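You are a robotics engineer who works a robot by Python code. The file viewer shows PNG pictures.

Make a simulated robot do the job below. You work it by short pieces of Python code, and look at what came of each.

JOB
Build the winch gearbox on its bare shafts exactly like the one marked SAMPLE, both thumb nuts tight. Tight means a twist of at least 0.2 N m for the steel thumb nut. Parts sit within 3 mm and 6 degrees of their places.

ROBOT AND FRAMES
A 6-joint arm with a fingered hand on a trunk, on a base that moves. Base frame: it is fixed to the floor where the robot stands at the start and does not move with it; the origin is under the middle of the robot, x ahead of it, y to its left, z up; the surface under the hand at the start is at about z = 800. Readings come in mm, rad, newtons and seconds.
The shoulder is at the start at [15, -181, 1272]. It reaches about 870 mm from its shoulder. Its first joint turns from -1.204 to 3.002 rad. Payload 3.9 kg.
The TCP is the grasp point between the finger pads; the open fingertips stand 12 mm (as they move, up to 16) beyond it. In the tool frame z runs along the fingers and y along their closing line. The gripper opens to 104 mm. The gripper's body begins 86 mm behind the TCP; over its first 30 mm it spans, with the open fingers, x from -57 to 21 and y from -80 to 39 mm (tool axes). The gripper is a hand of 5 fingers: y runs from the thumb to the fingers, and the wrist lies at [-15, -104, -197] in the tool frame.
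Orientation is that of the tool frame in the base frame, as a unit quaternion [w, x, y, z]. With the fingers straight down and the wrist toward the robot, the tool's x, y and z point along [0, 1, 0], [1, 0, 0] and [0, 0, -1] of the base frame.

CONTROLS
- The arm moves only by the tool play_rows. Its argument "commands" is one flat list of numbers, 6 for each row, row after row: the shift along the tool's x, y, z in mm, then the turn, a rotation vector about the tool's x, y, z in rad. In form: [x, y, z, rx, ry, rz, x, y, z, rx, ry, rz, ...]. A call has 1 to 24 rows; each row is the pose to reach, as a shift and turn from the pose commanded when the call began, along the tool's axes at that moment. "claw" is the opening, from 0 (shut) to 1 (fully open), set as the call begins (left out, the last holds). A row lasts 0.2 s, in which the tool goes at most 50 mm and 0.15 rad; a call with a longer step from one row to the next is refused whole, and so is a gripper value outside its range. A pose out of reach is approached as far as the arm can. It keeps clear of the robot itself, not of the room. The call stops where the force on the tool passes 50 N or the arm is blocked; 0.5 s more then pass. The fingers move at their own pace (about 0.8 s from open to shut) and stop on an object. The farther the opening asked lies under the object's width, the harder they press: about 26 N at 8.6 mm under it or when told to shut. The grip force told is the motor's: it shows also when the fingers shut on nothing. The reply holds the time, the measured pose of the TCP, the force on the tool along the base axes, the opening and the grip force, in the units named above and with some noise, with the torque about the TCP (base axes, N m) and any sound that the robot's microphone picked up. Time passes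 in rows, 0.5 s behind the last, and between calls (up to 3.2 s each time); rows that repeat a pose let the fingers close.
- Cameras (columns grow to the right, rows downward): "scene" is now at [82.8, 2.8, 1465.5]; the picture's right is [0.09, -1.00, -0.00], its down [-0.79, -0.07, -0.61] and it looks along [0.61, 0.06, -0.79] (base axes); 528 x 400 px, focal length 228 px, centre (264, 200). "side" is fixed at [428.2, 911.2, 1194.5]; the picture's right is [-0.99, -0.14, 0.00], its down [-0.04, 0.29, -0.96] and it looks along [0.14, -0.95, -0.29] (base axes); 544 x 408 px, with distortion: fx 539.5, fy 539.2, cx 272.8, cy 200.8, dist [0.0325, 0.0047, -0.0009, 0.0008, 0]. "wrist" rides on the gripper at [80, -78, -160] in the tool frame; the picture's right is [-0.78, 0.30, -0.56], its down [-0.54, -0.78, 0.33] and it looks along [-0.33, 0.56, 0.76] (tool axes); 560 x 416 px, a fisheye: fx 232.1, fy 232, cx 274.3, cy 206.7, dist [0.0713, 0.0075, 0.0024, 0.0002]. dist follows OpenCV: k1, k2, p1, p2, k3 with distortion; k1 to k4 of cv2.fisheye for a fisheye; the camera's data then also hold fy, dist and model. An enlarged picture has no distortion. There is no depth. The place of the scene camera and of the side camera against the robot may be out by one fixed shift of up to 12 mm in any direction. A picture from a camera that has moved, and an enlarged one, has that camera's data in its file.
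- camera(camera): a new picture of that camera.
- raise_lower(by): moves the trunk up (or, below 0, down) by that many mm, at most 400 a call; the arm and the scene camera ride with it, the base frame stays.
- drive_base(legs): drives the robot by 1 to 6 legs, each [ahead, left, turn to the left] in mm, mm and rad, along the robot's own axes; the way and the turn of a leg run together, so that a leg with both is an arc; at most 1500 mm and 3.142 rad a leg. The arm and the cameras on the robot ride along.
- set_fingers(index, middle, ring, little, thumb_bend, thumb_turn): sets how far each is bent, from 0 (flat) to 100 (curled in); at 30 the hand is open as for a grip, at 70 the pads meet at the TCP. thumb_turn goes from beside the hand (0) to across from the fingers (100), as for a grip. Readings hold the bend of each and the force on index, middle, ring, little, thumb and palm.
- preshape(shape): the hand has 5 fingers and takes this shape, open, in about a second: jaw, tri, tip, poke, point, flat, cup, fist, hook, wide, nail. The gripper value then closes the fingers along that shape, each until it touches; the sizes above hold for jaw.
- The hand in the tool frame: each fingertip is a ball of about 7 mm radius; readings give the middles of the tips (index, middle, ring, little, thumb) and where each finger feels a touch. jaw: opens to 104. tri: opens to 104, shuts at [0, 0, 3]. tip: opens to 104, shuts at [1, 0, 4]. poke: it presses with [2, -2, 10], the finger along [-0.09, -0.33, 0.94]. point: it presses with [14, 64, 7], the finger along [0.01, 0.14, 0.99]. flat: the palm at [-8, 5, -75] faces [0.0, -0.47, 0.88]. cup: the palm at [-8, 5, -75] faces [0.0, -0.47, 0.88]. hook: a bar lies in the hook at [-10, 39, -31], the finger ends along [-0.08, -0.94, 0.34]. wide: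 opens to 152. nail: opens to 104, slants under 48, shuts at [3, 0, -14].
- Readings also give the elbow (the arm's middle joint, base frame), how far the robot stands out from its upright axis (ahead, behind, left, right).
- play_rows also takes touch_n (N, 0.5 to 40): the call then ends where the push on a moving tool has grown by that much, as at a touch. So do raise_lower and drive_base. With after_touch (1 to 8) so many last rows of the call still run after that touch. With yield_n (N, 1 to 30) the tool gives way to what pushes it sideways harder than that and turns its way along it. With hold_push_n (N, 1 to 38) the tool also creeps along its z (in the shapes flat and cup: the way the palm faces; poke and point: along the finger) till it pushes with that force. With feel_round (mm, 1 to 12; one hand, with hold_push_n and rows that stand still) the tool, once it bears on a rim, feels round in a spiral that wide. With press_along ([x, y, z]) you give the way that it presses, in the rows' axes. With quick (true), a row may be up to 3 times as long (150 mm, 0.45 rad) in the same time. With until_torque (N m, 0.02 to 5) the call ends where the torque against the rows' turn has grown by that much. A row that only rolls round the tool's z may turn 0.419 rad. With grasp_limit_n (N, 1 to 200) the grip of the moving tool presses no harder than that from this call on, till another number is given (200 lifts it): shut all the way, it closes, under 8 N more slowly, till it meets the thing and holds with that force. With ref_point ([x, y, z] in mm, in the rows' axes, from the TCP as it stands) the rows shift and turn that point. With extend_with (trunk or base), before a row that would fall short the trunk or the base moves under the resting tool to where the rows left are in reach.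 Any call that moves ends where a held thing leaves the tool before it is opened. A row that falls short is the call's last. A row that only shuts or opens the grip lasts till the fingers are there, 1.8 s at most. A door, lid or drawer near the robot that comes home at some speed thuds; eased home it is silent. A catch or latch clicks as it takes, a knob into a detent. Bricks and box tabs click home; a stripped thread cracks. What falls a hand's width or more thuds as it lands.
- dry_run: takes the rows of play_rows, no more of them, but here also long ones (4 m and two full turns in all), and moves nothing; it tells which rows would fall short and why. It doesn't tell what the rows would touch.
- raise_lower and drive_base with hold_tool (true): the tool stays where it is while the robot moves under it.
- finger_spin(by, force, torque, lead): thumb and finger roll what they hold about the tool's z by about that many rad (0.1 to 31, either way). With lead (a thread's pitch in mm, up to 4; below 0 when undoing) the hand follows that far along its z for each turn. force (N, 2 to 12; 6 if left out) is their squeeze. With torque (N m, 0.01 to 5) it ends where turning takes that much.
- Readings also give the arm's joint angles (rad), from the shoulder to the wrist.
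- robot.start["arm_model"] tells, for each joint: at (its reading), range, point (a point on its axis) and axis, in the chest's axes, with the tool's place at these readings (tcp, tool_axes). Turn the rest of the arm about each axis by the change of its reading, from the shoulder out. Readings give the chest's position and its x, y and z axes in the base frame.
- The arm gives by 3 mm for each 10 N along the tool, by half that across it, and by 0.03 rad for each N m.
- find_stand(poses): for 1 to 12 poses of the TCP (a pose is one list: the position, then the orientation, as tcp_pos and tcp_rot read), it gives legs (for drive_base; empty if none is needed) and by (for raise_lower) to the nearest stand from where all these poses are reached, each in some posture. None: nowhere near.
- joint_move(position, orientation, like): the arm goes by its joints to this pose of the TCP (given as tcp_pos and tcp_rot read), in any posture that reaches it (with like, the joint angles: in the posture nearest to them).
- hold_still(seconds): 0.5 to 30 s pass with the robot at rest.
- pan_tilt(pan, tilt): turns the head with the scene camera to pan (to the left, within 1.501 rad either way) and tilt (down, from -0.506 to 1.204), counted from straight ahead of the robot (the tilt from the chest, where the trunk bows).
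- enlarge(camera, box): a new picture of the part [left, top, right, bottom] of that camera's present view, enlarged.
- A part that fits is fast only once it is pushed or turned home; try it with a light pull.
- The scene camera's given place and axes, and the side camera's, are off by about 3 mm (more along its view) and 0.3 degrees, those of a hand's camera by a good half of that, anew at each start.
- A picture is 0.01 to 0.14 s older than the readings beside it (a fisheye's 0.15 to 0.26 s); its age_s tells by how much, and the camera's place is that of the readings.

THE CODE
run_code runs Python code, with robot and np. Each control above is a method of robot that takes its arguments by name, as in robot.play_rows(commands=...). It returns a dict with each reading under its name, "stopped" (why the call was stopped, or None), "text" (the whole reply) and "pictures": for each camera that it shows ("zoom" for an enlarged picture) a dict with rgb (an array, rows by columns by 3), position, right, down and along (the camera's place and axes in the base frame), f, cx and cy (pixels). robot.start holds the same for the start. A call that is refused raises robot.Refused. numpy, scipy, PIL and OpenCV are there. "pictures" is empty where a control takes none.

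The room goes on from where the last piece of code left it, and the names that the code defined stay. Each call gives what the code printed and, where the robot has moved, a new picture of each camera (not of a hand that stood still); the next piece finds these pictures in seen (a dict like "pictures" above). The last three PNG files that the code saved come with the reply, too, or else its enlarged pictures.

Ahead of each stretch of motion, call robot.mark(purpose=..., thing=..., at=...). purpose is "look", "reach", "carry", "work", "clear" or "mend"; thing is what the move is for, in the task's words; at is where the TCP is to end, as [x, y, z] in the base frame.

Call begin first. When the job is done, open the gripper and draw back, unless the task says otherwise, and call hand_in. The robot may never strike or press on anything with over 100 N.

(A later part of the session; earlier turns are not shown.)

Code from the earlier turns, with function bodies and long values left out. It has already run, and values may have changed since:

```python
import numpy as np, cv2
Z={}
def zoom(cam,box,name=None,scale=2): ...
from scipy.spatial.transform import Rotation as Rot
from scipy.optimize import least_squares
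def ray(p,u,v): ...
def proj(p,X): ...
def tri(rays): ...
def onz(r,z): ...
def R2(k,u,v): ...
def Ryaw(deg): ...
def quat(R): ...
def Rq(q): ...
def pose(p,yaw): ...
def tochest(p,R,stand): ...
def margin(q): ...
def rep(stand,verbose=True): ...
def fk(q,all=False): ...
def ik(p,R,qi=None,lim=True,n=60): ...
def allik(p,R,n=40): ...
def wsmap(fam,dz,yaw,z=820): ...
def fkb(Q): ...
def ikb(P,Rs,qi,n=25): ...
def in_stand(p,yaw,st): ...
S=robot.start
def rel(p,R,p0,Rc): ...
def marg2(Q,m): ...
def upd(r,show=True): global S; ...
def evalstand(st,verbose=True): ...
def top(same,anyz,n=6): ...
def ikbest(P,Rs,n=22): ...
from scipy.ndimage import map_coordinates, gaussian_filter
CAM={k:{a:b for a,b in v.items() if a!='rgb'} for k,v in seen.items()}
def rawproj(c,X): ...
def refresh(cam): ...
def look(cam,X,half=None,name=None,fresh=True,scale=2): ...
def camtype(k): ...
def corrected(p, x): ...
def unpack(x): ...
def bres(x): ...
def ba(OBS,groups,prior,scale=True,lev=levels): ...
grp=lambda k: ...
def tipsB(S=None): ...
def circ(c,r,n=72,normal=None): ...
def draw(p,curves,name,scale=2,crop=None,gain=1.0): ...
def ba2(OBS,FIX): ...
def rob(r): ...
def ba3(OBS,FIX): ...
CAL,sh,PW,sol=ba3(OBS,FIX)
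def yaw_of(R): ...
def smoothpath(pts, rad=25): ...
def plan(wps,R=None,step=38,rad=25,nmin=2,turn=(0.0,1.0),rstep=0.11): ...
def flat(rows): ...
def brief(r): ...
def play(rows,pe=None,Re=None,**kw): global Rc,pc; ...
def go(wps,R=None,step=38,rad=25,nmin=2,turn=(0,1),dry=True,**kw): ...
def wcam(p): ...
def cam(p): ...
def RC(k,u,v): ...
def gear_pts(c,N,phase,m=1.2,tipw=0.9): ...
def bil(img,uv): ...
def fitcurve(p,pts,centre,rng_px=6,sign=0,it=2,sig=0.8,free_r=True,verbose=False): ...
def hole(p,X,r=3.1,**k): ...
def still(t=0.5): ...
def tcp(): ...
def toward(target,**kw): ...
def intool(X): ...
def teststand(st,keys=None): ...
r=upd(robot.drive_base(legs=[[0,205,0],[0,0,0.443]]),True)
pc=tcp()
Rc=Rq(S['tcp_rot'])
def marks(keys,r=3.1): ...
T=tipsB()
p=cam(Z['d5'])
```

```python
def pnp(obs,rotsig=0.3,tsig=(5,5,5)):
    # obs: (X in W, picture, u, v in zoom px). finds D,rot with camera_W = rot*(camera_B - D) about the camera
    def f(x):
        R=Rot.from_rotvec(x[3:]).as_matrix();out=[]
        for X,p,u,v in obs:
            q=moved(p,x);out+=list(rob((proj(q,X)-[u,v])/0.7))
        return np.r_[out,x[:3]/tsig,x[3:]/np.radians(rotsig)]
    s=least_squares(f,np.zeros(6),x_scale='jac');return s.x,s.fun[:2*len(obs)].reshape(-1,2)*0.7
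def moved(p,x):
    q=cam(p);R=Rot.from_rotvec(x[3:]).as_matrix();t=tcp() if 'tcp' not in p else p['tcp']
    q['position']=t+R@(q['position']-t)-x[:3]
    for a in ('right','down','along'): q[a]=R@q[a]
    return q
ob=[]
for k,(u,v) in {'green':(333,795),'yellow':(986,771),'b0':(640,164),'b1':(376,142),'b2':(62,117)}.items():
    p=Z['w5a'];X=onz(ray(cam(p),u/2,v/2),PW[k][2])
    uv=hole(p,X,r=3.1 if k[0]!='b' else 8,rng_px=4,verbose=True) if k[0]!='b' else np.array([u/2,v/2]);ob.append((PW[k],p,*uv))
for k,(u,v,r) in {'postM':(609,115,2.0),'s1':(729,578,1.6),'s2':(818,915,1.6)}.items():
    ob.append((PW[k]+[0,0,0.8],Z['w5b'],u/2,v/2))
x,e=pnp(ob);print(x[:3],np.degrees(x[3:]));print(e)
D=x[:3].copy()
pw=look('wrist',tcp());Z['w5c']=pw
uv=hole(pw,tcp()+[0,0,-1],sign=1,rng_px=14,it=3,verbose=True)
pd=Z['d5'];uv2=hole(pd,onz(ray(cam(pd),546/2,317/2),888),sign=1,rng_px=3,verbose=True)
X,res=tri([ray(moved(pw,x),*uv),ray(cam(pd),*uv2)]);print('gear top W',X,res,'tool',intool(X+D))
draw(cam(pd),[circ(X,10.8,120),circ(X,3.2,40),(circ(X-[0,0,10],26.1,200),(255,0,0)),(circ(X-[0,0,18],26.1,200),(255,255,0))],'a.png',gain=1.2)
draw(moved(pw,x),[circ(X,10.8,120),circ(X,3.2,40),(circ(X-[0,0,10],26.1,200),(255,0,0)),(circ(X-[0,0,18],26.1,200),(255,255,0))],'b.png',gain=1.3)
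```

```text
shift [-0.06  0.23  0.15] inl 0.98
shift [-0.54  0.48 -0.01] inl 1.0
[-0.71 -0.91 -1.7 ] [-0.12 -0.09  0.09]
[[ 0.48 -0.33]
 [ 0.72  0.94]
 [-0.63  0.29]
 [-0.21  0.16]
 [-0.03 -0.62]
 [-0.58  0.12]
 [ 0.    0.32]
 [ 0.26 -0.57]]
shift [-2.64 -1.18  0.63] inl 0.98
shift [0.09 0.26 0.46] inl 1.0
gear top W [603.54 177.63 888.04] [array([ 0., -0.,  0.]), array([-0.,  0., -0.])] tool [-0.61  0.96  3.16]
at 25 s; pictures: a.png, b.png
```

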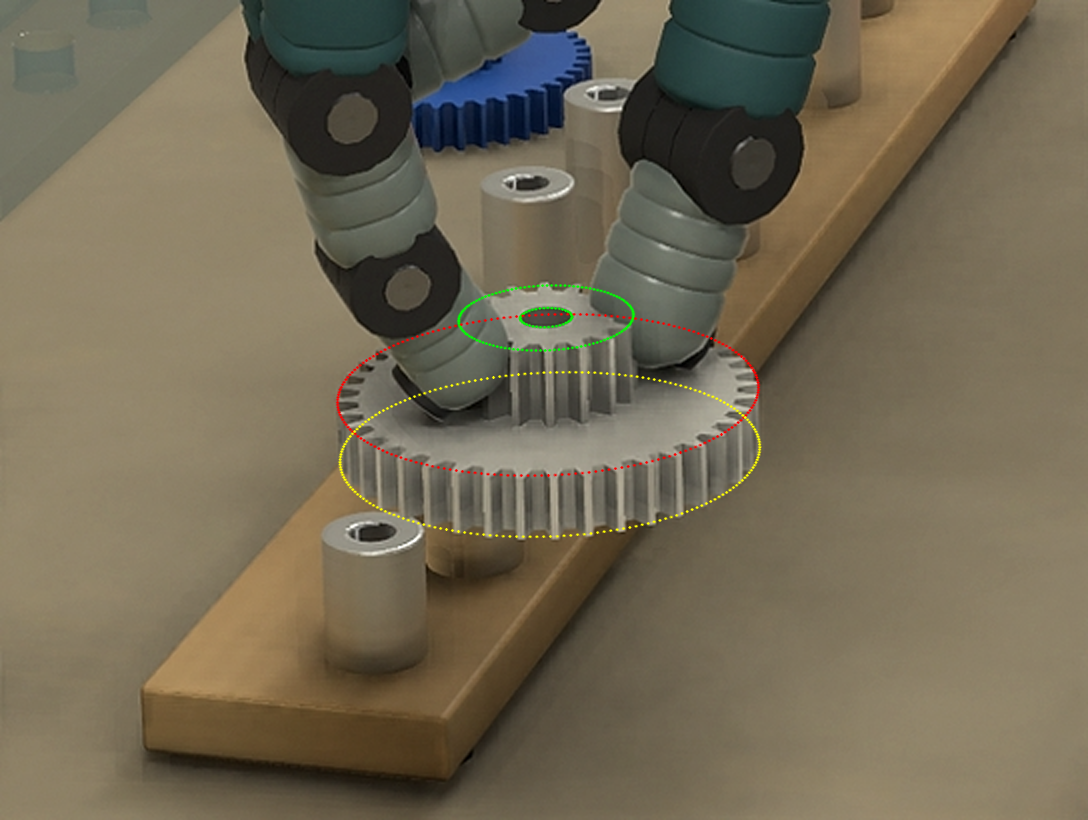

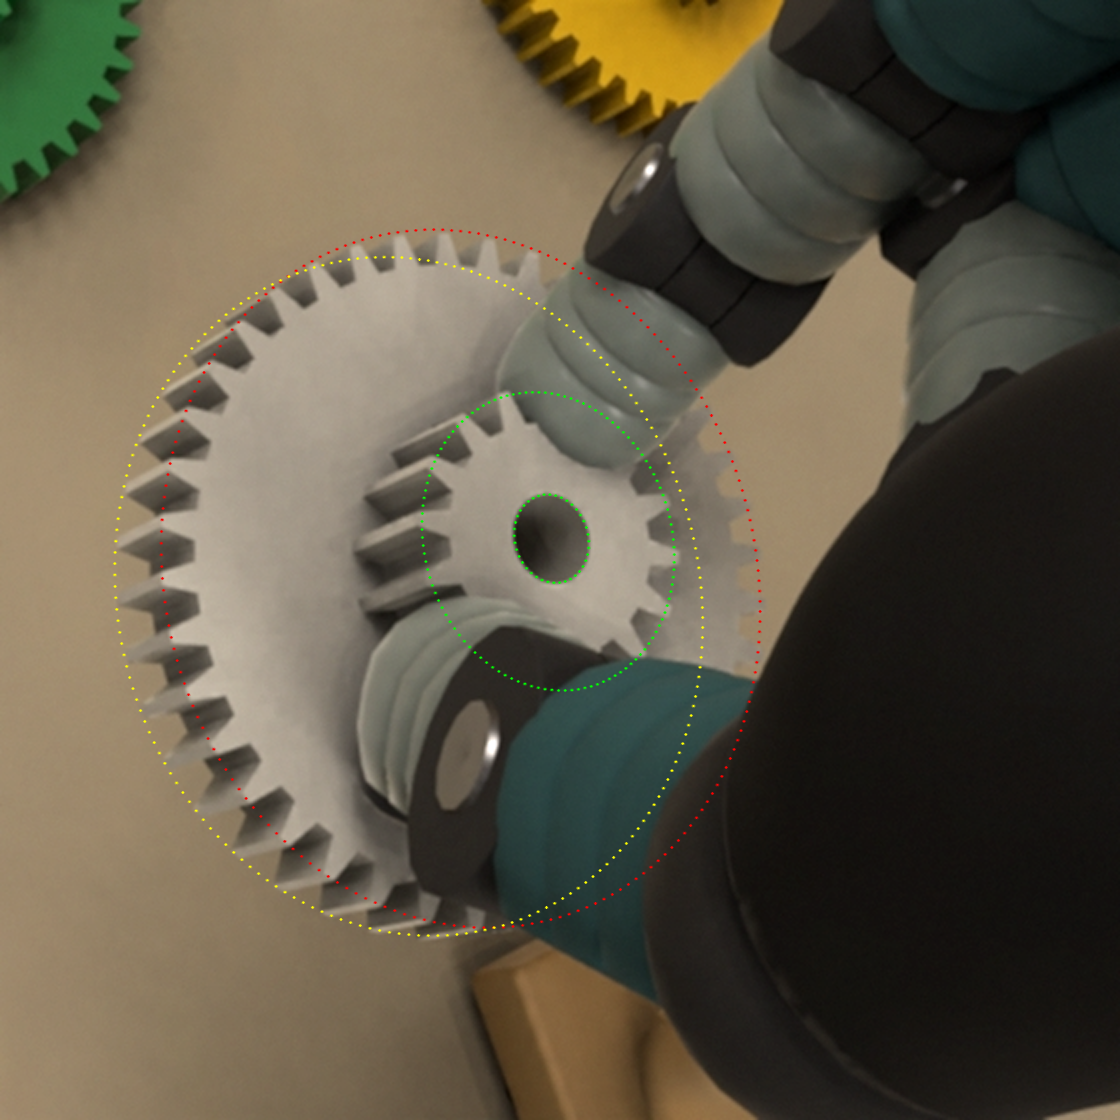

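```python
U=np.array([0.0929,0.9957,0]);U/=np.linalg.norm(U);CB=np.array([493.1,87.65,877.3])
SH_={f's{i+1}':CB+U*34.8*(2-i) for i in range(5)}
SH_['pM']=CB+U*121.6+[0,0,7.8];SH_['pD']=CB-U*121.6+[0,0,7.8]
def shaftcurves(keys,col=(0,255,0)):
    out=[]
    for k in keys:
        out+=[(circ(SH_[k],1.6,20),col),(circ(SH_[k]-[0,0,1.6],3,30),col)]
    return out
p=look('side',SH_['s3']-[0,0,5]);Z['d_shafts']=p
draw(cam(p),shaftcurves(SH_),'a.png',scale=4,crop=(700,200,1500,1500),gain=1.3)
OFF=tcp()-X
tgt=np.r_[SH_['s1'][:2],898.6]+OFF;print(tgt)
r=go([[575,172,905],[tgt[0],tgt[1],906],tgt],rad=14,step=30,R=yaw_of(Rc))
still()
```

```text
[497.73 155.92 900.06]
t 27.8 stopped None | pos [499.9, 156.8, 900.9] cmd [497.73 155.92 900.06] | F [-0.6, -0.6, -1.2] T [0.0, -0.02, 0.03] | w 11.9 gf 12.2 ff [10.5, 0.0, 0.0, 0.0, 10.7, 0.0] | tips [1.2, 14.6, 4.3] [1.5, -13.5, 3.2] | q [-0.026, 0.227, 0.0, 1.988, 0.319, -1.309, -0.113]
   > touch: [[0.9, 9.9, 4.2], -, -, -, [1.0, -7.9, 3.1]]
   > joints allow a turn about the tool's z of: [0.349, -1.571]
t 28.3 stopped None | pos [499.9, 156.8, 901.1] cmd [497.73 155.92 900.06] | F [0.2, 0.9, -0.6] T [-0.01, -0.03, -0.02] | w 13.0 gf 11.7 ff [10.7, 0.0, 0.0, 0.0, 11.1, 0.0] | tips [1.2, 14.6, 4.3] [0.6, -13.0, 2.5] | q [-0.026, 0.227, 0.0, 1.988, 0.319, -1.307, -0.113]
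   > mean force: [-0.44, -0.03, -0.25]
   > touch: [[1.9, 10.1, 4.4], -, -, -, [-0.2, -8.5, 3.3]]
at 28 s; pictures: scene, wrist, side, a.png
```

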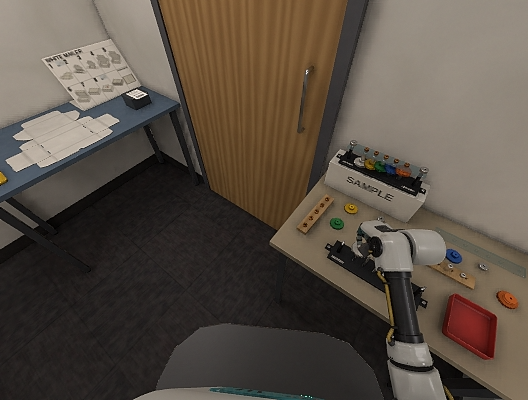

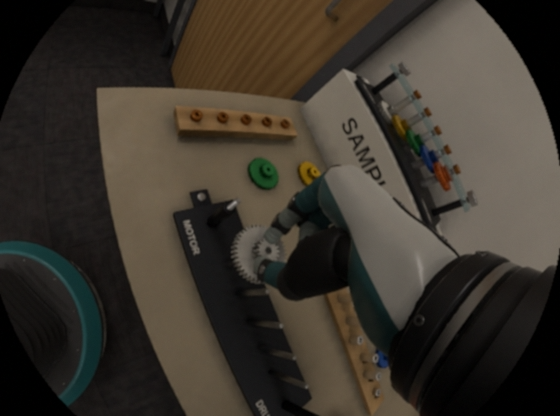

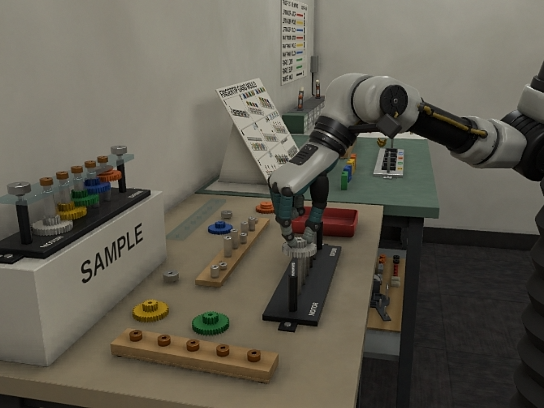

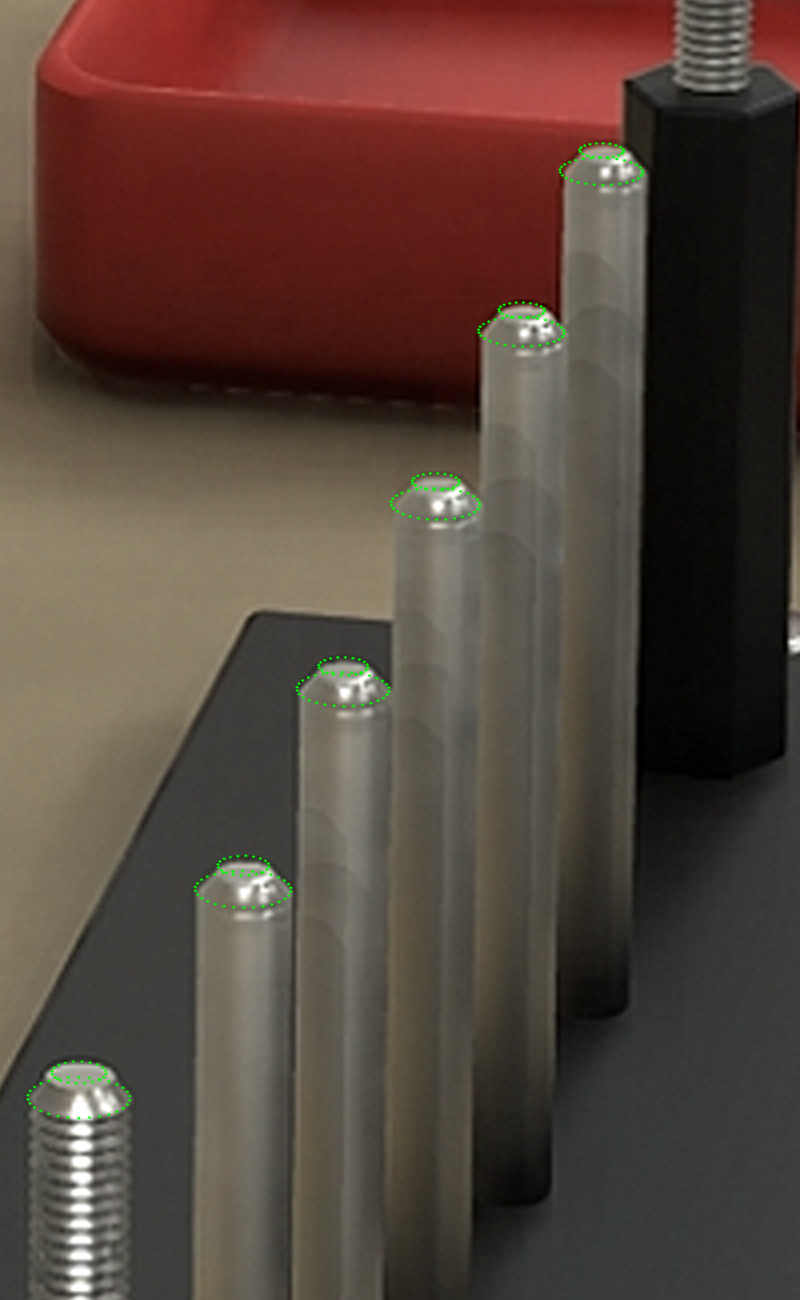

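```python
for k in SH_:
    if k[0]=='s': SH_[k]=SH_[k]+[-0.05,0,-0.15]
Xg=tcp()-OFF
pw=look('wrist',SH_['s1']+[0,0,5],half=60);pd=look('side',Xg-[0,0,12])
x0=np.r_[D,0,0,0]
def gearcurves(X): return [circ(X,10.8,100),circ(X,3.2,30),(circ(X-[0,0,10],26.1,160),(255,0,0)),(circ(X-[0,0,18],26.1,160),(255,255,0))]
draw(moved(pw,x),shaftcurves(SH_,(0,255,255))+gearcurves(Xg),'a.png',gain=1.4)
draw(cam(pd),shaftcurves(SH_,(0,255,255))+gearcurves(Xg),'b.png',gain=1.2)
print(Xg,SH_['s1'])
```

```text
[501.74 157.83 899.64] [499.52 156.95 877.15]
at 28 s; pictures: a.png, b.png
```

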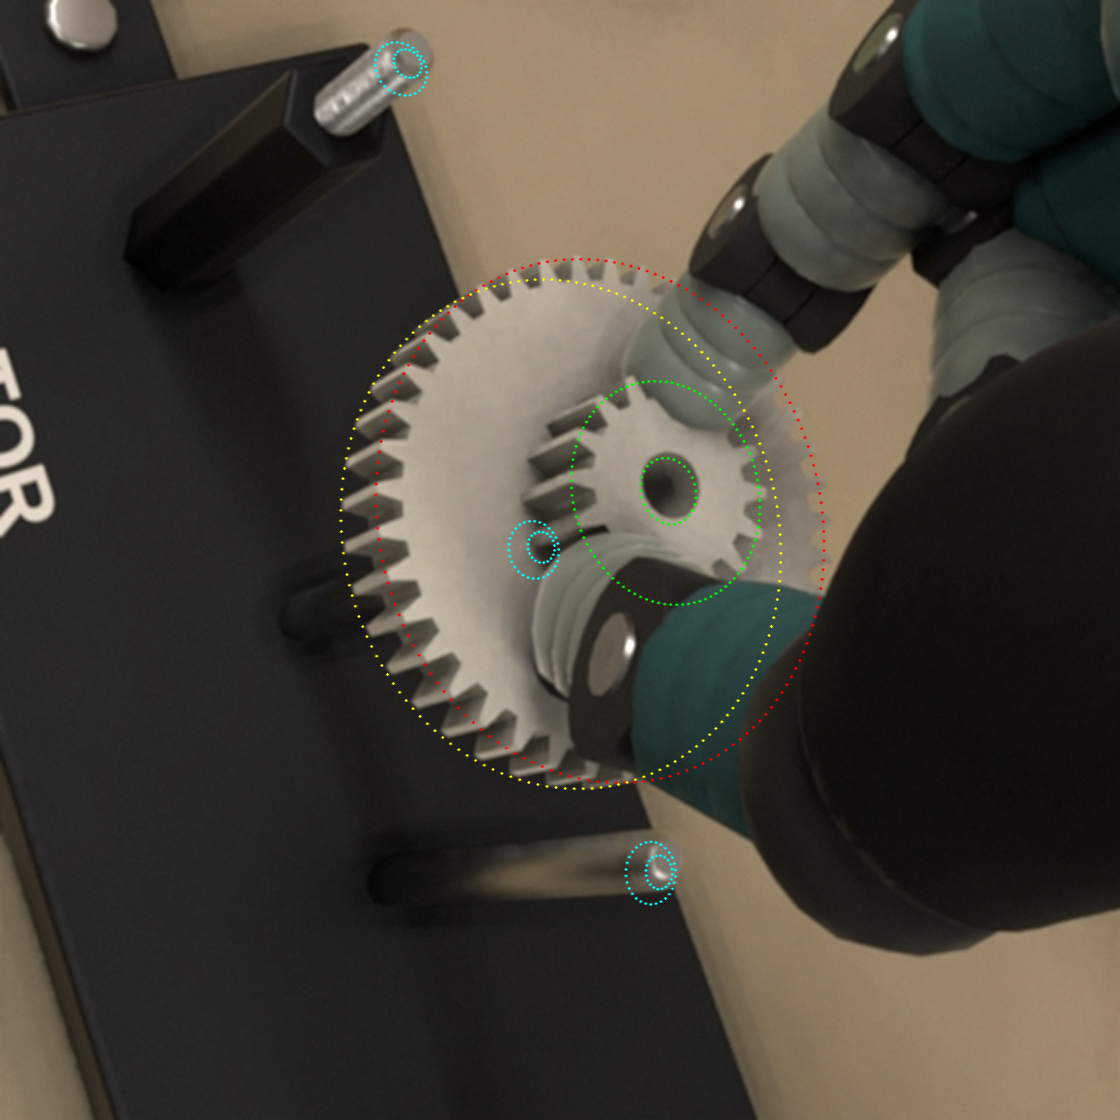

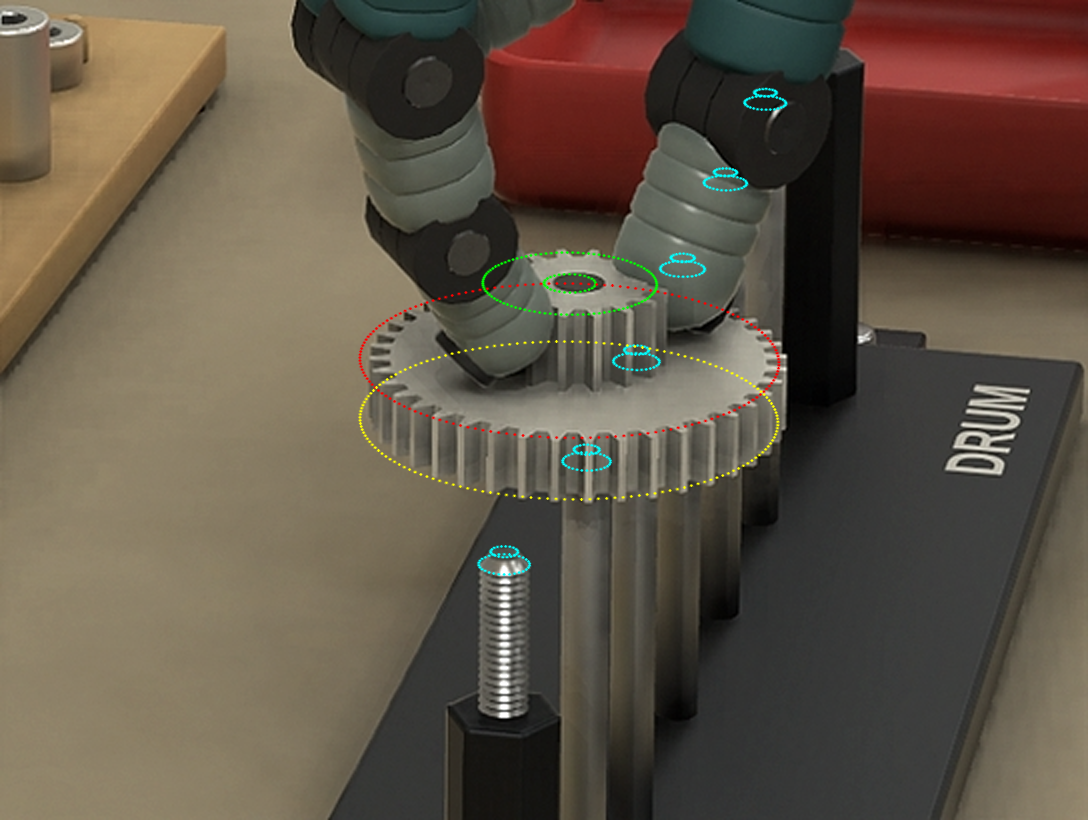

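```python
V=np.array([U[1],-U[0],0]);ZB=809.4
HANDPOLY=np.array([(258,226),(278,200),(328,160),(362,162),(560,255),(560,416),(375,416),(340,306),(288,306),(250,284),(250,256),(268,250)],np.float32)
def sil(c,r,z0,z1,o,step=1.0):
    h=np.array([c[0]-o[0],c[1]-o[1],0]);d=np.linalg.norm(h);h/=d;n=np.array([-h[1],h[0],0])
    zs=np.arange(z0,z1+1e-6,step);P_=[];N_=[]
    for sg in (1,-1):
        e=sg*n*np.sqrt(1-(r/d)**2)-h*r/d
        P_+=[np.array([c[0],c[1],z])+r*e for z in zs];N_+=[[0,0,1.]]*len(zs)
    return np.array(P_),np.array(N_)
def seg(a,b,step=3):
    a=np.array(a,float);b=np.array(b,float);L_=np.linalg.norm(b-a);t=np.linspace(0,1,max(2,int(L_/step)))
    return a+np.outer(t,b-a),np.tile((b-a)/L_,(len(t),1))
def occl(P_,o,cyls):
    m=np.zeros(len(P_),bool)
    for c,r,z0,z1 in cyls:
        for z in np.linspace(z0,z1,max(2,int((z1-z0)/2)+1)):
            t=(z-o[2])/(P_[:,2]-o[2]-1e-9);Q_=o+(P_-o)*t[:,None]
            m|=(t<0.999)&(t>0)&(np.hypot(Q_[:,0]-c[0],Q_[:,1]-c[1])<r)
    return m
def edges(img,q,P_,T_,rng_px):
    uv=proj(q,P_);tn=proj(q,P_+T_*0.5)-uv;nm=np.stack([tn[:,1],-tn[:,0]],1);nm/=np.linalg.norm(nm,axis=1)[:,None]
    s=np.arange(-rng_px,rng_px+0.01,0.25)
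    g=np.gradient(bil(img,uv[:,None]+nm[:,None]*s[None,:,None]),axis=1);gm=np.linalg.norm(g,axis=2)
    return uv,nm,s,gm
def register(p,P_,T_,x0,sig=(1.5,1.5,1.0),search=2.5):
    img=gaussian_filter(np.sqrt(p['rgb'].astype(float)+4)*16,(0.9,0.9,0))
    G=np.sqrt(sum(np.gradient(img[...,c],axis=a)**2 for c in range(3) for a in (0,1)))
    x=np.array(x0,float);best=None
    q=moved(p,x);uv=proj(q,P_);H,W_=G.shape
    ok=(uv[:,0]>8)&(uv[:,0]<W_-8)&(uv[:,1]>8)&(uv[:,1]<H-8);P_=P_[ok];T_=T_[ok]
    gx=np.gradient(img,axis=1);gy=np.gradient(img,axis=0)
    uv,nm,s,gm=edges(img,q,P_,T_,1)
    for dx in np.arange(-search,search+.01,0.2):
        for dy in np.arange(-search,search+.01,0.2):
            u=proj(q,P_+[dx,dy,0]);ui=np.clip(u.astype(int),0,[W_-1,H-1])
            g=np.linalg.norm(gx[ui[:,1],ui[:,0]]*nm[:,:1]+gy[ui[:,1],ui[:,0]]*nm[:,1:],axis=1)
            sc=np.minimum(g,8).mean()
            if best is None or sc>best[0]: best=(sc,dx,dy)
    x[:2]+=best[1:]
    for rp in (2.5,1.5):
        q=moved(p,x);uv,nm,s,gm=edges(img,q,P_,T_,rp)
        j=gm[:,1:-1].argmax(1)+1;i=np.arange(len(j));a,b,c=gm[i,j-1],gm[i,j],gm[i,j+1]
        off=s[j]+0.25*np.clip(0.5*(a-c)/(a-2*b+c-1e-9),-1,1);w=np.clip(b/0.8,0,1)*(j>1)*(j<len(s)-2)
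        tg_=uv+nm*off[:,None]
        def f(t): return np.r_[w*rob(np.sum((proj(q,P_+t)-tg_)*nm,1)/0.5)*0.4,(x[:3]+t-np.array(x0[:3]))/sig]
        t=least_squares(f,np.zeros(3)).x;x[:3]+=t
    e=np.sum((proj(moved(p,x),P_)-tg_)*nm,1)
    return x,P_,(np.abs(e)<0.7)&(w>0.4)
PLACED=[] # cylinders (centre, r, z0, z1) of what is assembled
def model_pts(p,x,extra=(),skip=()):
    o=moved(p,x)['position'];PP_=[];TT_=[]
    for k,c in SH_.items():
        if k in skip: continue
        a,b=sil(c,3 if k[0]=='s' else 2.9,c[2]-(24 if k[0]=='s' else 18),c[2]-2.5,o,0.7);PP_.append(a);TT_.append(b)
    cb=np.r_[CB[:2],ZB]
    for a,b in [(cb+V*39.2+U*140,cb+V*39.2-U*140)]:
        a,b=seg(a,b,4);PP_.append(a);TT_.append(b)
    P_=np.concatenate(PP_);T_=np.concatenate(TT_)
    cr=dict(CAM['wrist']);Db=x[:3]
    raw=np.array([rawproj(cr,X+Db) for X in P_])
    m=np.array([cv2.pointPolygonTest(HANDPOLY,(float(u),float(v)),False)>=0 for u,v in raw])
    m|=occl(P_,o,list(extra)+[(c,r+0.5,z0,z1) for c,r,z0,z1 in PLACED])
    for c,r,z0,z1 in PLACED: m|=(np.hypot(P_[:,0]-c[0],P_[:,1]-c[1])<r)&(P_[:,2]<z1+2)
    return P_[~m],T_[~m]
def solve_held(rw,rd):
    # the side ray in full, the hand camera's ray only sideways
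    o,d=rw;n=np.cross(d,[0,0,1.]);n/=np.linalg.norm(n)
    t=((o-rd[0])@n)/(rd[1]@n);X=rd[0]+t*rd[1]
    return X,np.linalg.norm(np.cross(X-o,d))
P_,T_=model_pts(pw,x,extra=[(Xg,28,Xg[2]-18,Xg[2]-10)])
x1,Pm,inl=register(pw,P_,T_,x);print(x1,len(Pm),inl.mean())
qw=moved(pw,x1)
uw=fitcurve(qw,circ(Xg+x[:3]-x1[:3],3.2,60),Xg+x[:3]-x1[:3],sign=1,rng_px=6,verbose=True)
ud=fitcurve(cam(pd),circ(Xg+x[:3]-x1[:3],3.2,60),Xg+x[:3]-x1[:3],sign=1,rng_px=5,it=3,verbose=True)
X,e=solve_held(ray(qw,*uw),ray(cam(pd),*ud));print(X,e,'off the shaft',X-SH_['s1'])
draw(qw,shaftcurves(SH_,(0,255,255))+gearcurves(X)+[(Pm[inl],(255,0,255)),(Pm[~inl],(255,128,0))],'a.png',gain=1.4)
draw(cam(pd),shaftcurves(SH_,(0,255,255))+gearcurves(X),'b.png',gain=1.2,crop=(300,150,850,620))
```

```text
[-0.1   0.1  -1.75 -0.   -0.    0.  ] 108 0.7314814814814815
shift [ 1.32 -2.93  0.15] inl 1.0
shift [1.81 1.24 0.19] inl 0.9
[500.63 157.35 899.58] 0.9513525368216413 off the shaft [ 1.11  0.4  22.43]
at 28 s; pictures: a.png, b.png
```

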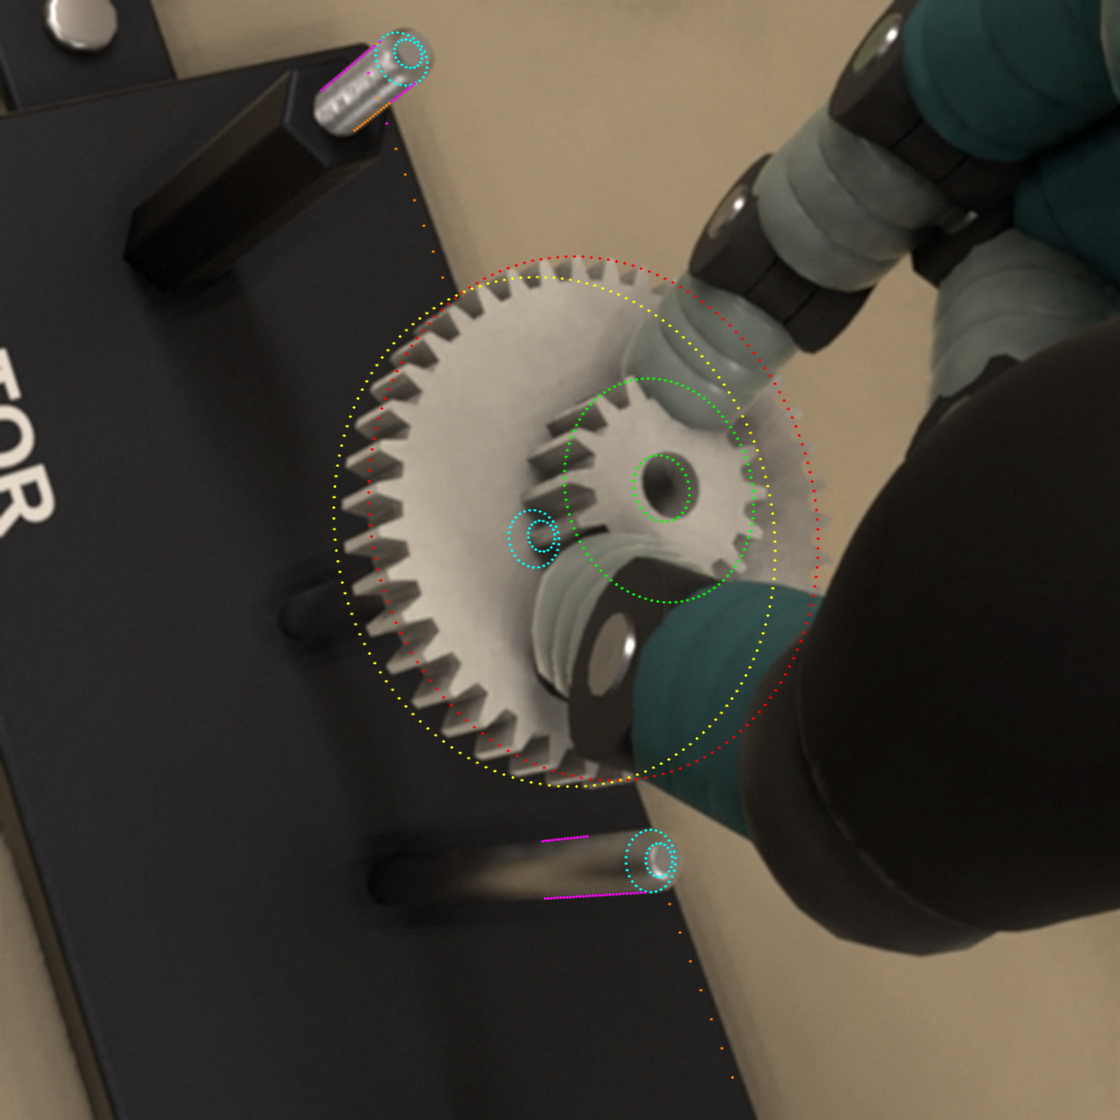

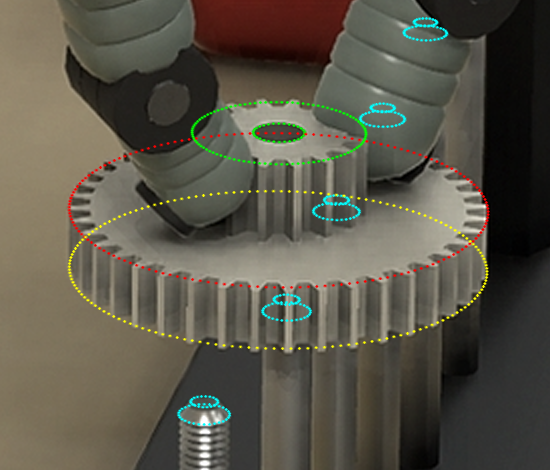

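```python
def wrows(ds,rots=None):
    return [list(Rc.T@np.array(d,float))+([0,0,0] if rots is None else [0,0,rots[i]]) for i,d in enumerate(ds)]
def descend(dxy,dz,touch=5,first=2.0,step=5,**kw):
    ds=[[dxy[0],dxy[1],-min(first,dz)*0.4],[dxy[0],dxy[1],-min(first,dz)]];z=first
    for s in (2.5,2.5,3,4):
        if z<dz-1e-6: z=min(dz,z+s);ds.append([dxy[0],dxy[1],-z])
    while z<dz-1e-6:
        rem=dz-z;z+=step if rem>step+3 else (rem/2 if rem>3 else rem);ds.append([dxy[0],dxy[1],-z])
    return play(wrows(ds),touch_n=touch,**kw)
robot.mark(purpose='carry',thing='white gear',at=[499,156.5,829])
r=descend([-1.1,-0.25],73.0,touch=5)
pd=look('side',tcp()+[0,0,15],name='a.png')
pw=look('wrist',tcp()+[0,0,5],half=60,name='b.png',scale=1)
```

```text
t 32.9 stopped stopped in row 19: the force on the tool changed by as much as was asked; the commanded pose now lies on the row's line, as far along as the tool got | pos [499.2, 155.9, 830.1] cmd [499.2 155.9 830.1] | F [1.6, -2.7, 1.6] T [0.12, 0.02, 0.04] | w 12.3 gf 11.9 ff [11.3, 2.7, 0.1, 0.1, 11.2, 0.0] | tips [1.2, 14.6, 4.3] [1.1, -13.3, 2.0] | q [-0.054, 0.183, 0.0, 1.792, 0.307, -1.1, -0.195]
   > touch: [[1.1, 10.1, 4.5], [-2.4, 0.3, -39.7], -, -, [1.4, -8.1, 3.2]]
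   > joints allow a turn about the tool's z of: [0.349, -1.92]
   > stopped in row 19: the force on the tool changed by as much as was asked; the commanded pose now lies on the row's line, as far along as the tool got
at 33 s; pictures: scene, wrist, side, a.png, b.png
```

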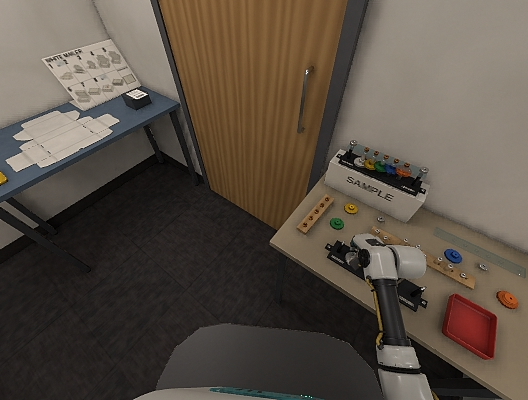

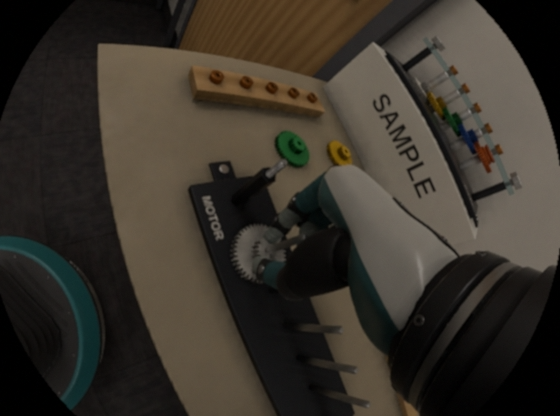

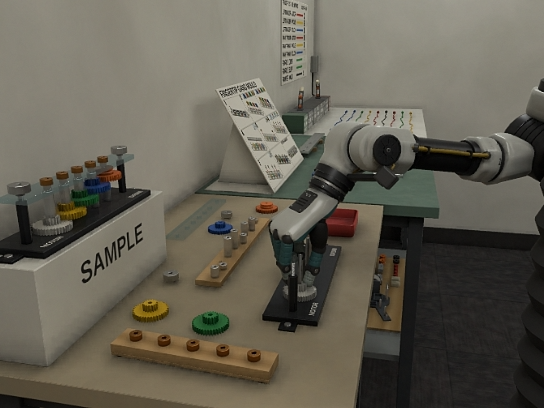

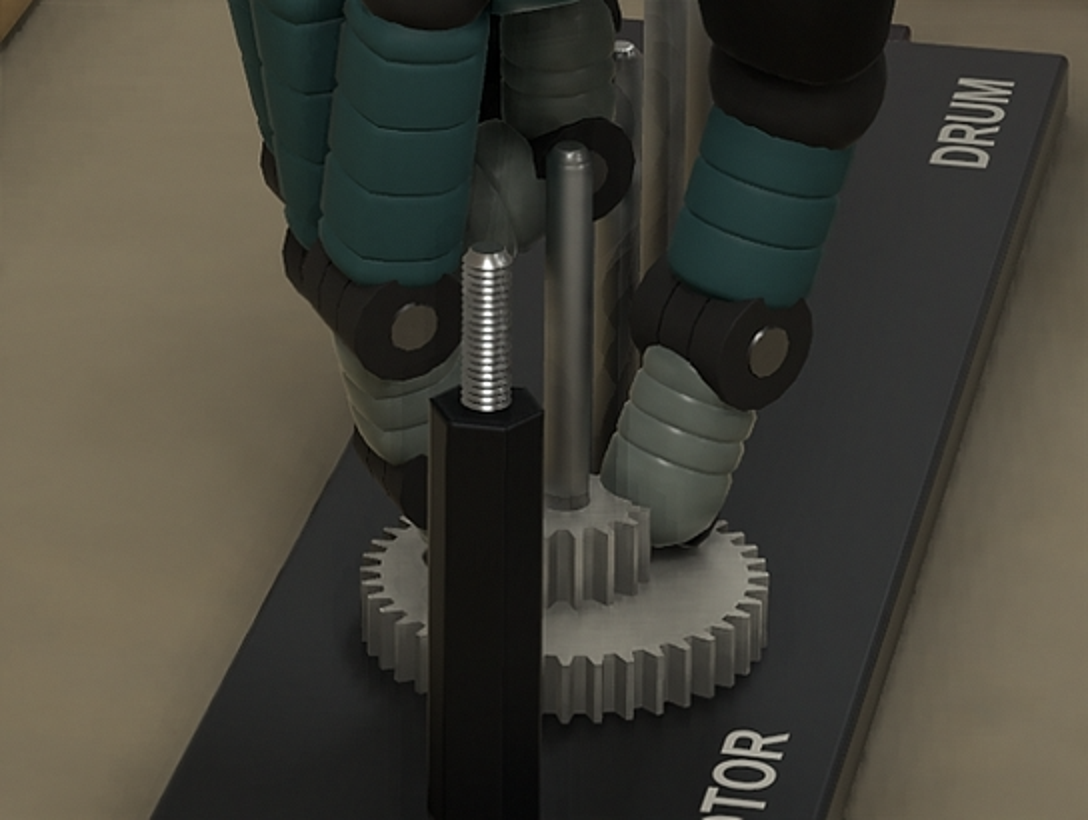

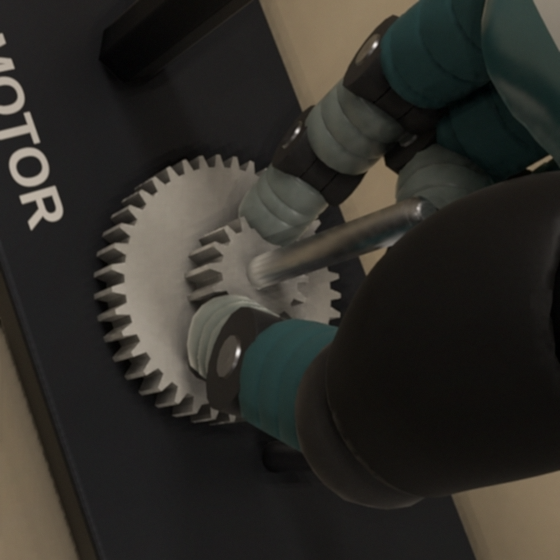

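```python
def release(claw,ztop,thing,wait=1,side=(0,0)):
    robot.mark(purpose='clear',thing=thing,at=[float(pc[0]+side[0]),float(pc[1]+side[1]),float(ztop)])
    rows,pe,Re=plan([[pc[0]+side[0],pc[1]+side[1],ztop]],step=30)
    return play([[0,0,0,0,0,0]]*wait+rows,claw=claw)
r=release(0.27,899,'white gear')
g=np.r_[SH_['s1'][:2],ZB+18]
pd=look('side',g);draw(cam(pd),gearcurves(g),'a.png',gain=1.3,crop=(280,250,840,650))
# the sample, checked against the stack I intend
Sb=[PW[f'S_b{i}'] for i in range(1,6)];zs=1011.45-8-8-55
def stack(c,i,z0):
    c=np.array(c[:2]);zb=z0+9*i;o=[]
    for z,r,col in [(zb,26.1,(255,255,0)),(zb+8,26.1,(255,0,0)),(zb+18,10.8,(0,255,0)),(z0+54,7,(0,255,255)),(z0,7,(255,0,255))]:
        o.append((circ(np.r_[c,z],r,int(r*5)),col))
    return o
cur=sum([stack(Sb[i],i,zs) for i in range(5)],[])
p=look('side',Sb[2]-[0,0,35],half=62);draw(cam(p),cur,'b.png',gain=1.3)
```

```text
t 35.0 stopped None | pos [496.6, 157.3, 899.5] cmd [499.2 155.9 899. ] | F [0.4, -0.7, 0.3] T [-0.01, 0.0, 0.01] | w 26.5 gf 0.1 ff [0.0, 0.0, 0.1, 0.1, 0.0, 0.0] | tips [0.1, 21.9, 3.6] [0.6, -21.9, 2.7] | q [-0.031, 0.215, 0.0, 1.988, 0.305, -1.306, -0.12]
   > joints allow a turn about the tool's z of: [0.349, -1.571]
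at 35 s; pictures: scene, wrist, side, a.png, b.png
```

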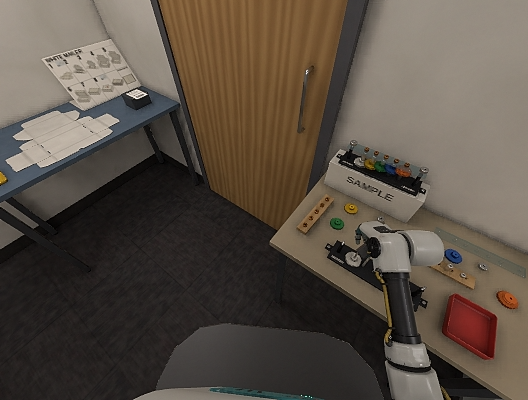

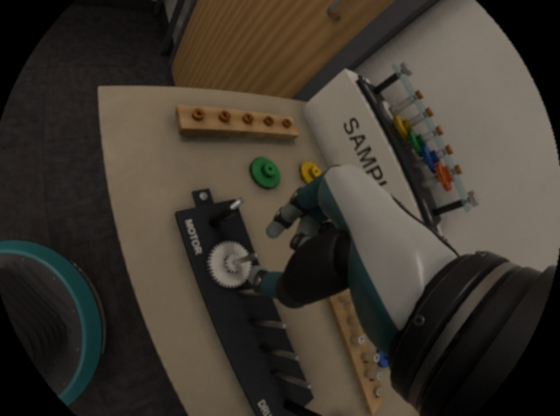

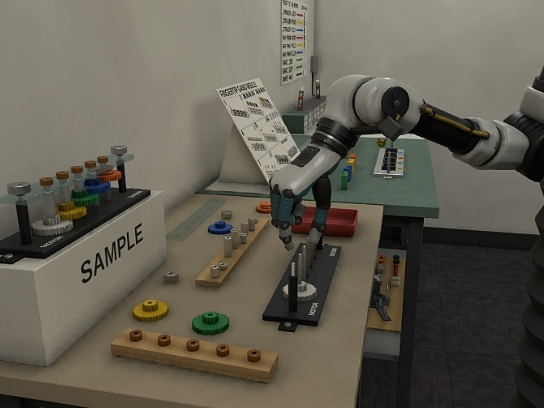

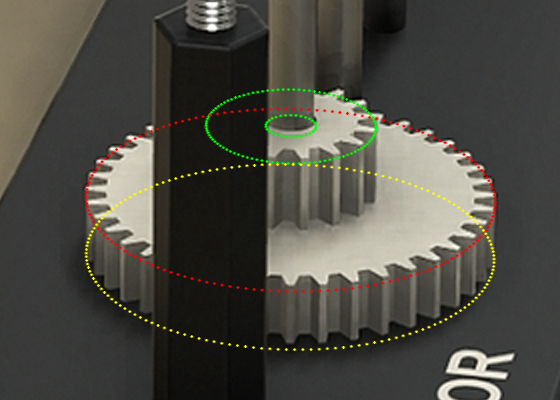

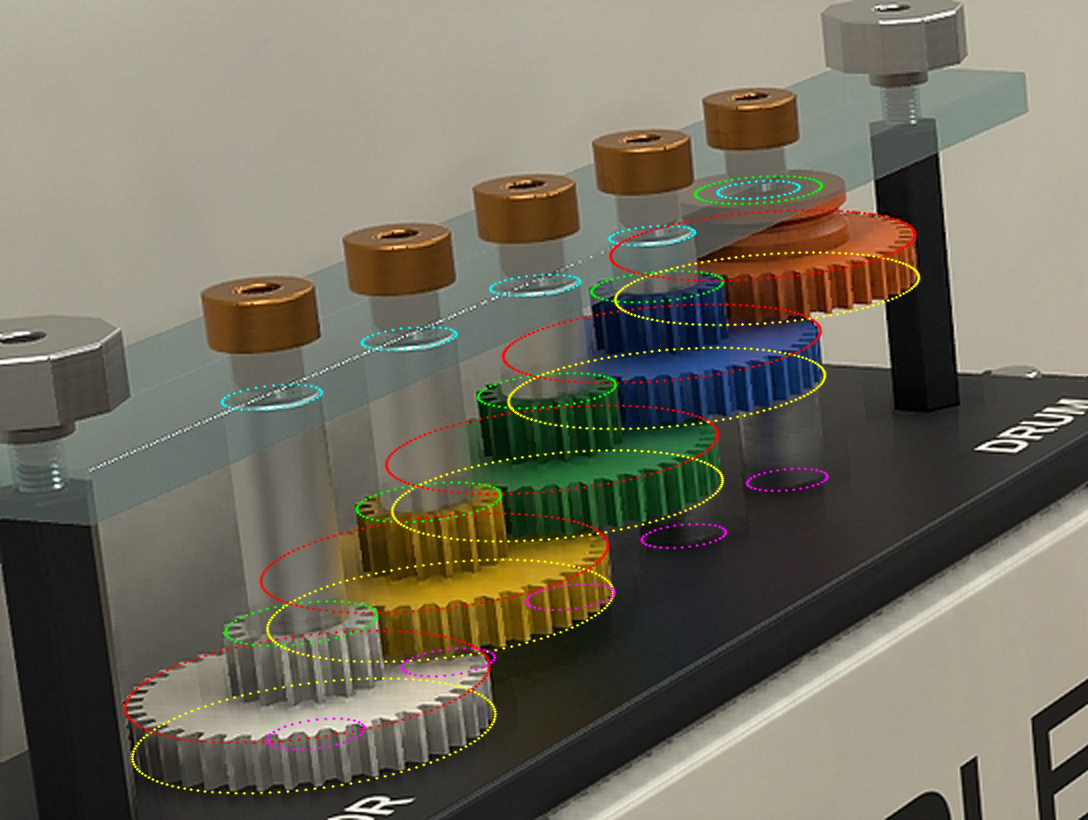

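```python
ZB=810.3
pc=np.array([496.63,155.67,899.0])
PLACED.append((SH_['s1'],26.2,ZB,ZB+8));PLACED.append((SH_['s1'],11,ZB+8,ZB+18))
def play(rows,pe=None,Re=None,quiet=False,**kw):
    global pc,Rc
    before=tcp()
    r=robot.play_rows(commands=flat(rows),**kw);upd(r,False)
    A=np.array(rows,float);last=A[-1]
    pe=pc+Rc@last[:3];Re=Rc@Rot.from_rotvec(last[3:]).as_matrix()
    if r['stopped'] or kw.get('hold_push_n') or kw.get('yield_n'):
        if kw.get('hold_push_n') or kw.get('yield_n'):
            pe=pe.copy();pe[2]=r['tcp_pos'][2]
            if r['stopped'] and np.abs(A[:,3:]).max()>1e-6: Re=Rq(r['tcp_rot'])
        else:
            pts=np.vstack([np.zeros(6),A]);got=Rc.T@(np.array(r['tcp_pos'])-before);best=None
            for a,b in zip(pts[:-1],pts[1:]):
                d=b[:3]-a[:3];t=np.clip((got-a[:3])@d/(d@d+1e-9),0,1);q=a+t*(b-a);e=np.linalg.norm(q[:3]-got)
                if best is None or e<best[0]: best=(e,q)
            pe=pc+Rc@best[1][:3];Re=Rc@Rot.from_rotvec(best[1][3:]).as_matrix()
    pc,Rc=pe,Re
    if not quiet: brief(r)
    return r
def brief(r):
    print('t',r['clock'],'| pos',r['tcp_pos'],'cmd',pc,'| F',r['force'],'| w',r['width'],'gf',r['gripper_force'],'ff',r['finger forces'],'| tips',r['fingertips'][0],r['fingertips'][4])
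    known=('clock','tcp_pos','tcp_rot','force','wrist_torque','width','gripper_force','shape','bend','finger forces','fingertips','joint angles','elbow','trunk travel','robot x','stands out','chest','head pan','joints allow')
    for l in r['text'].split('\n'):
        if not l.startswith(known): print('   >',l[:220])
def settle(t=0.5):
    r=robot.hold_still(seconds=t);upd(r,False);return r
def findpart(X,r_out,r_in=3.2,name='a.png',search=3.0,use_in=True,show=True):
    """top of a standing part, in the readings' frame, from the hand camera"""
    p=look('wrist',X);q=cam(p)
    img=gaussian_filter(p['rgb'].astype(float),(1,1,0));gx=np.gradient(img,axis=1);gy=np.gradient(img,axis=0)
    pts=np.vstack([circ(X,r,60) for r in ([r_in] if use_in else [])+([r_out] if r_out else [])]);uv=proj(q,pts);nm=uv-proj(q,X);nm/=np.linalg.norm(nm,axis=1)[:,None];best=None
    for dx in np.arange(-search,search+.01,0.15):
        for dy in np.arange(-search,search+.01,0.15):
            ui=np.clip(proj(q,pts+[dx,dy,0]).astype(int),0,559)
            g=np.linalg.norm(gx[ui[:,1],ui[:,0]]*nm[:,:1]+gy[ui[:,1],ui[:,0]]*nm[:,1:],axis=1);sc=np.sqrt(g).mean()
            if best is None or sc>best[0]: best=(sc,dx,dy)
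    X=np.array(X)+[best[1],best[2],0]
    uv=fitcurve(q,circ(X,r_out or r_in,80),X,rng_px=2.5);X=onz(ray(q,*uv),X[2])
    if show: draw(q,[circ(X,r_in,24)]+([circ(X,r_out,48)] if r_out else []),name,scale=1,gain=1.4)
    print('part',X,'in tool',intool(X),'score',round(best[0],2));return X
DB=np.array([-0.3,-0.3,-1.0]) # readings minus world, typical
X=PW['sp1']+DB
robot.mark(purpose='reach',thing='9 mm spacer for the second shaft',at=[float(X[0]),float(X[1]),823.])
r=go([[560,125,899],[X[0],X[1],868],[X[0],X[1],836]],claw=0.22,rad=30)
settle();brief(S)
X=findpart(X,7)
pd=look('side',X+[0,0,5],name='b.png',scale=1)
```

```text
t 37.6 | pos [637.1, 85.5, 834.6] cmd [636.7   84.04 836.  ] | F [-0.9, 0.7, 0.7] | w 20.6 gf 0.0 ff [0.0, 0.0, 0.0, 0.1, 0.0, 0.1] | tips [0.0, 17.0, 3.8] [-0.1, -19.8, 2.6]
t 38.1 | pos [637.1, 85.3, 834.6] cmd [636.7   84.04 836.  ] | F [-0.6, 0.7, -0.4] | w 20.6 gf 0.1 ff [0.0, 0.0, 0.0, 0.1, 0.0, 0.0] | tips [0.0, 17.0, 3.8] [-0.1, -19.8, 2.6]
   > mean force: [0.06, -0.25, 0.36]
part [636.69  83.   820.59] in tool [-1.54 -1.72 14.01] score 4.36
at 38 s; pictures: scene, wrist, side, a.png, b.png
```

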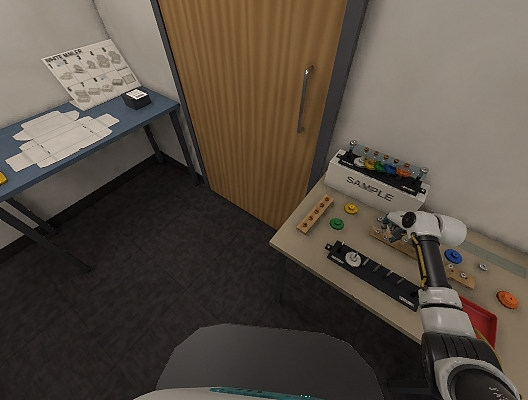

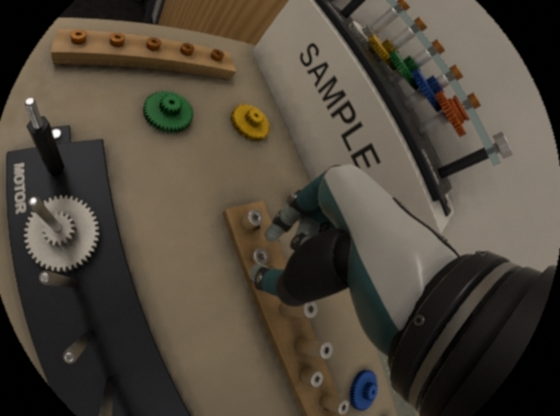

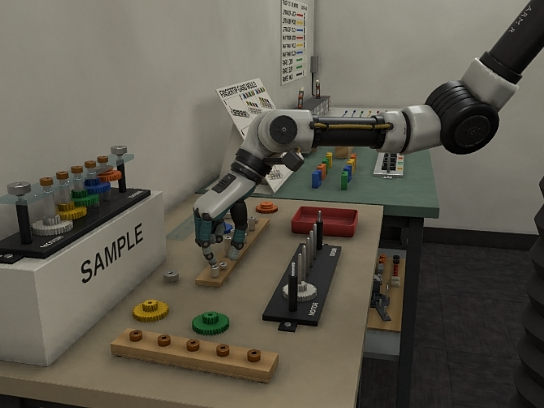

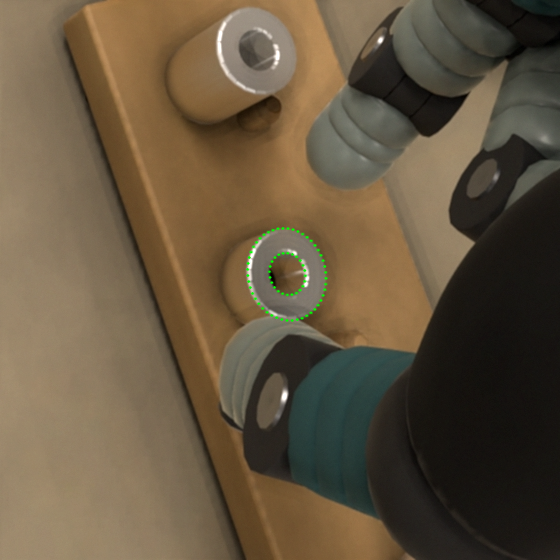

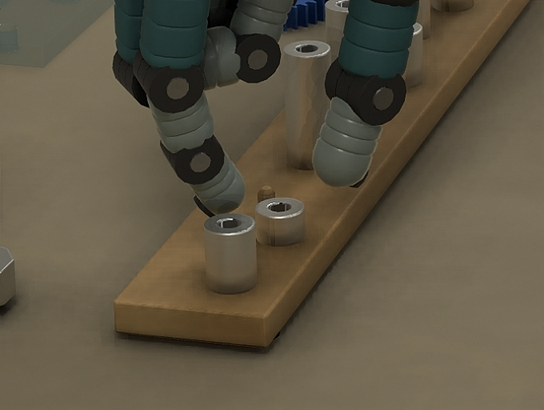

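```python
def down_to_part(X,dz,aim=(0.5,-0.3),touch=3,**kw):
    e=intool(X)[:2]-np.array(aim)
    zs=[1.5,4]+list(np.linspace(4,dz,max(2,int(np.ceil((dz-4)/3.5))+1))[1:])
    rows=[[e[0]*(0.7 if i==0 else 1),e[1]*(0.7 if i==0 else 1),z,0,0,0] for i,z in enumerate(zs)]
    return play(rows,touch_n=touch,**kw)
r=down_to_part(X,13.5)
X2=findpart(X,7)
pd=look('side',X+[0,0,5],name='b.png',scale=1)
```

```text
t 39.5 | pos [638.6, 84.2, 824.1] cmd [636.85  81.55 822.5 ] | F [0.6, 0.1, 1.7] | w 20.7 gf 0.0 ff [1.6, 0.0, 0.1, 0.1, 0.0, 0.1] | tips [0.0, 17.0, 3.8] [-0.1, -19.8, 2.6]
   > touch: [[3.0, 19.5, 12.0], -, -, -, -]
part [635.45  84.09 820.59] in tool [ 1.87 -2.53  3.51] score 4.44
at 39 s; pictures: scene, wrist, side, a.png, b.png
```

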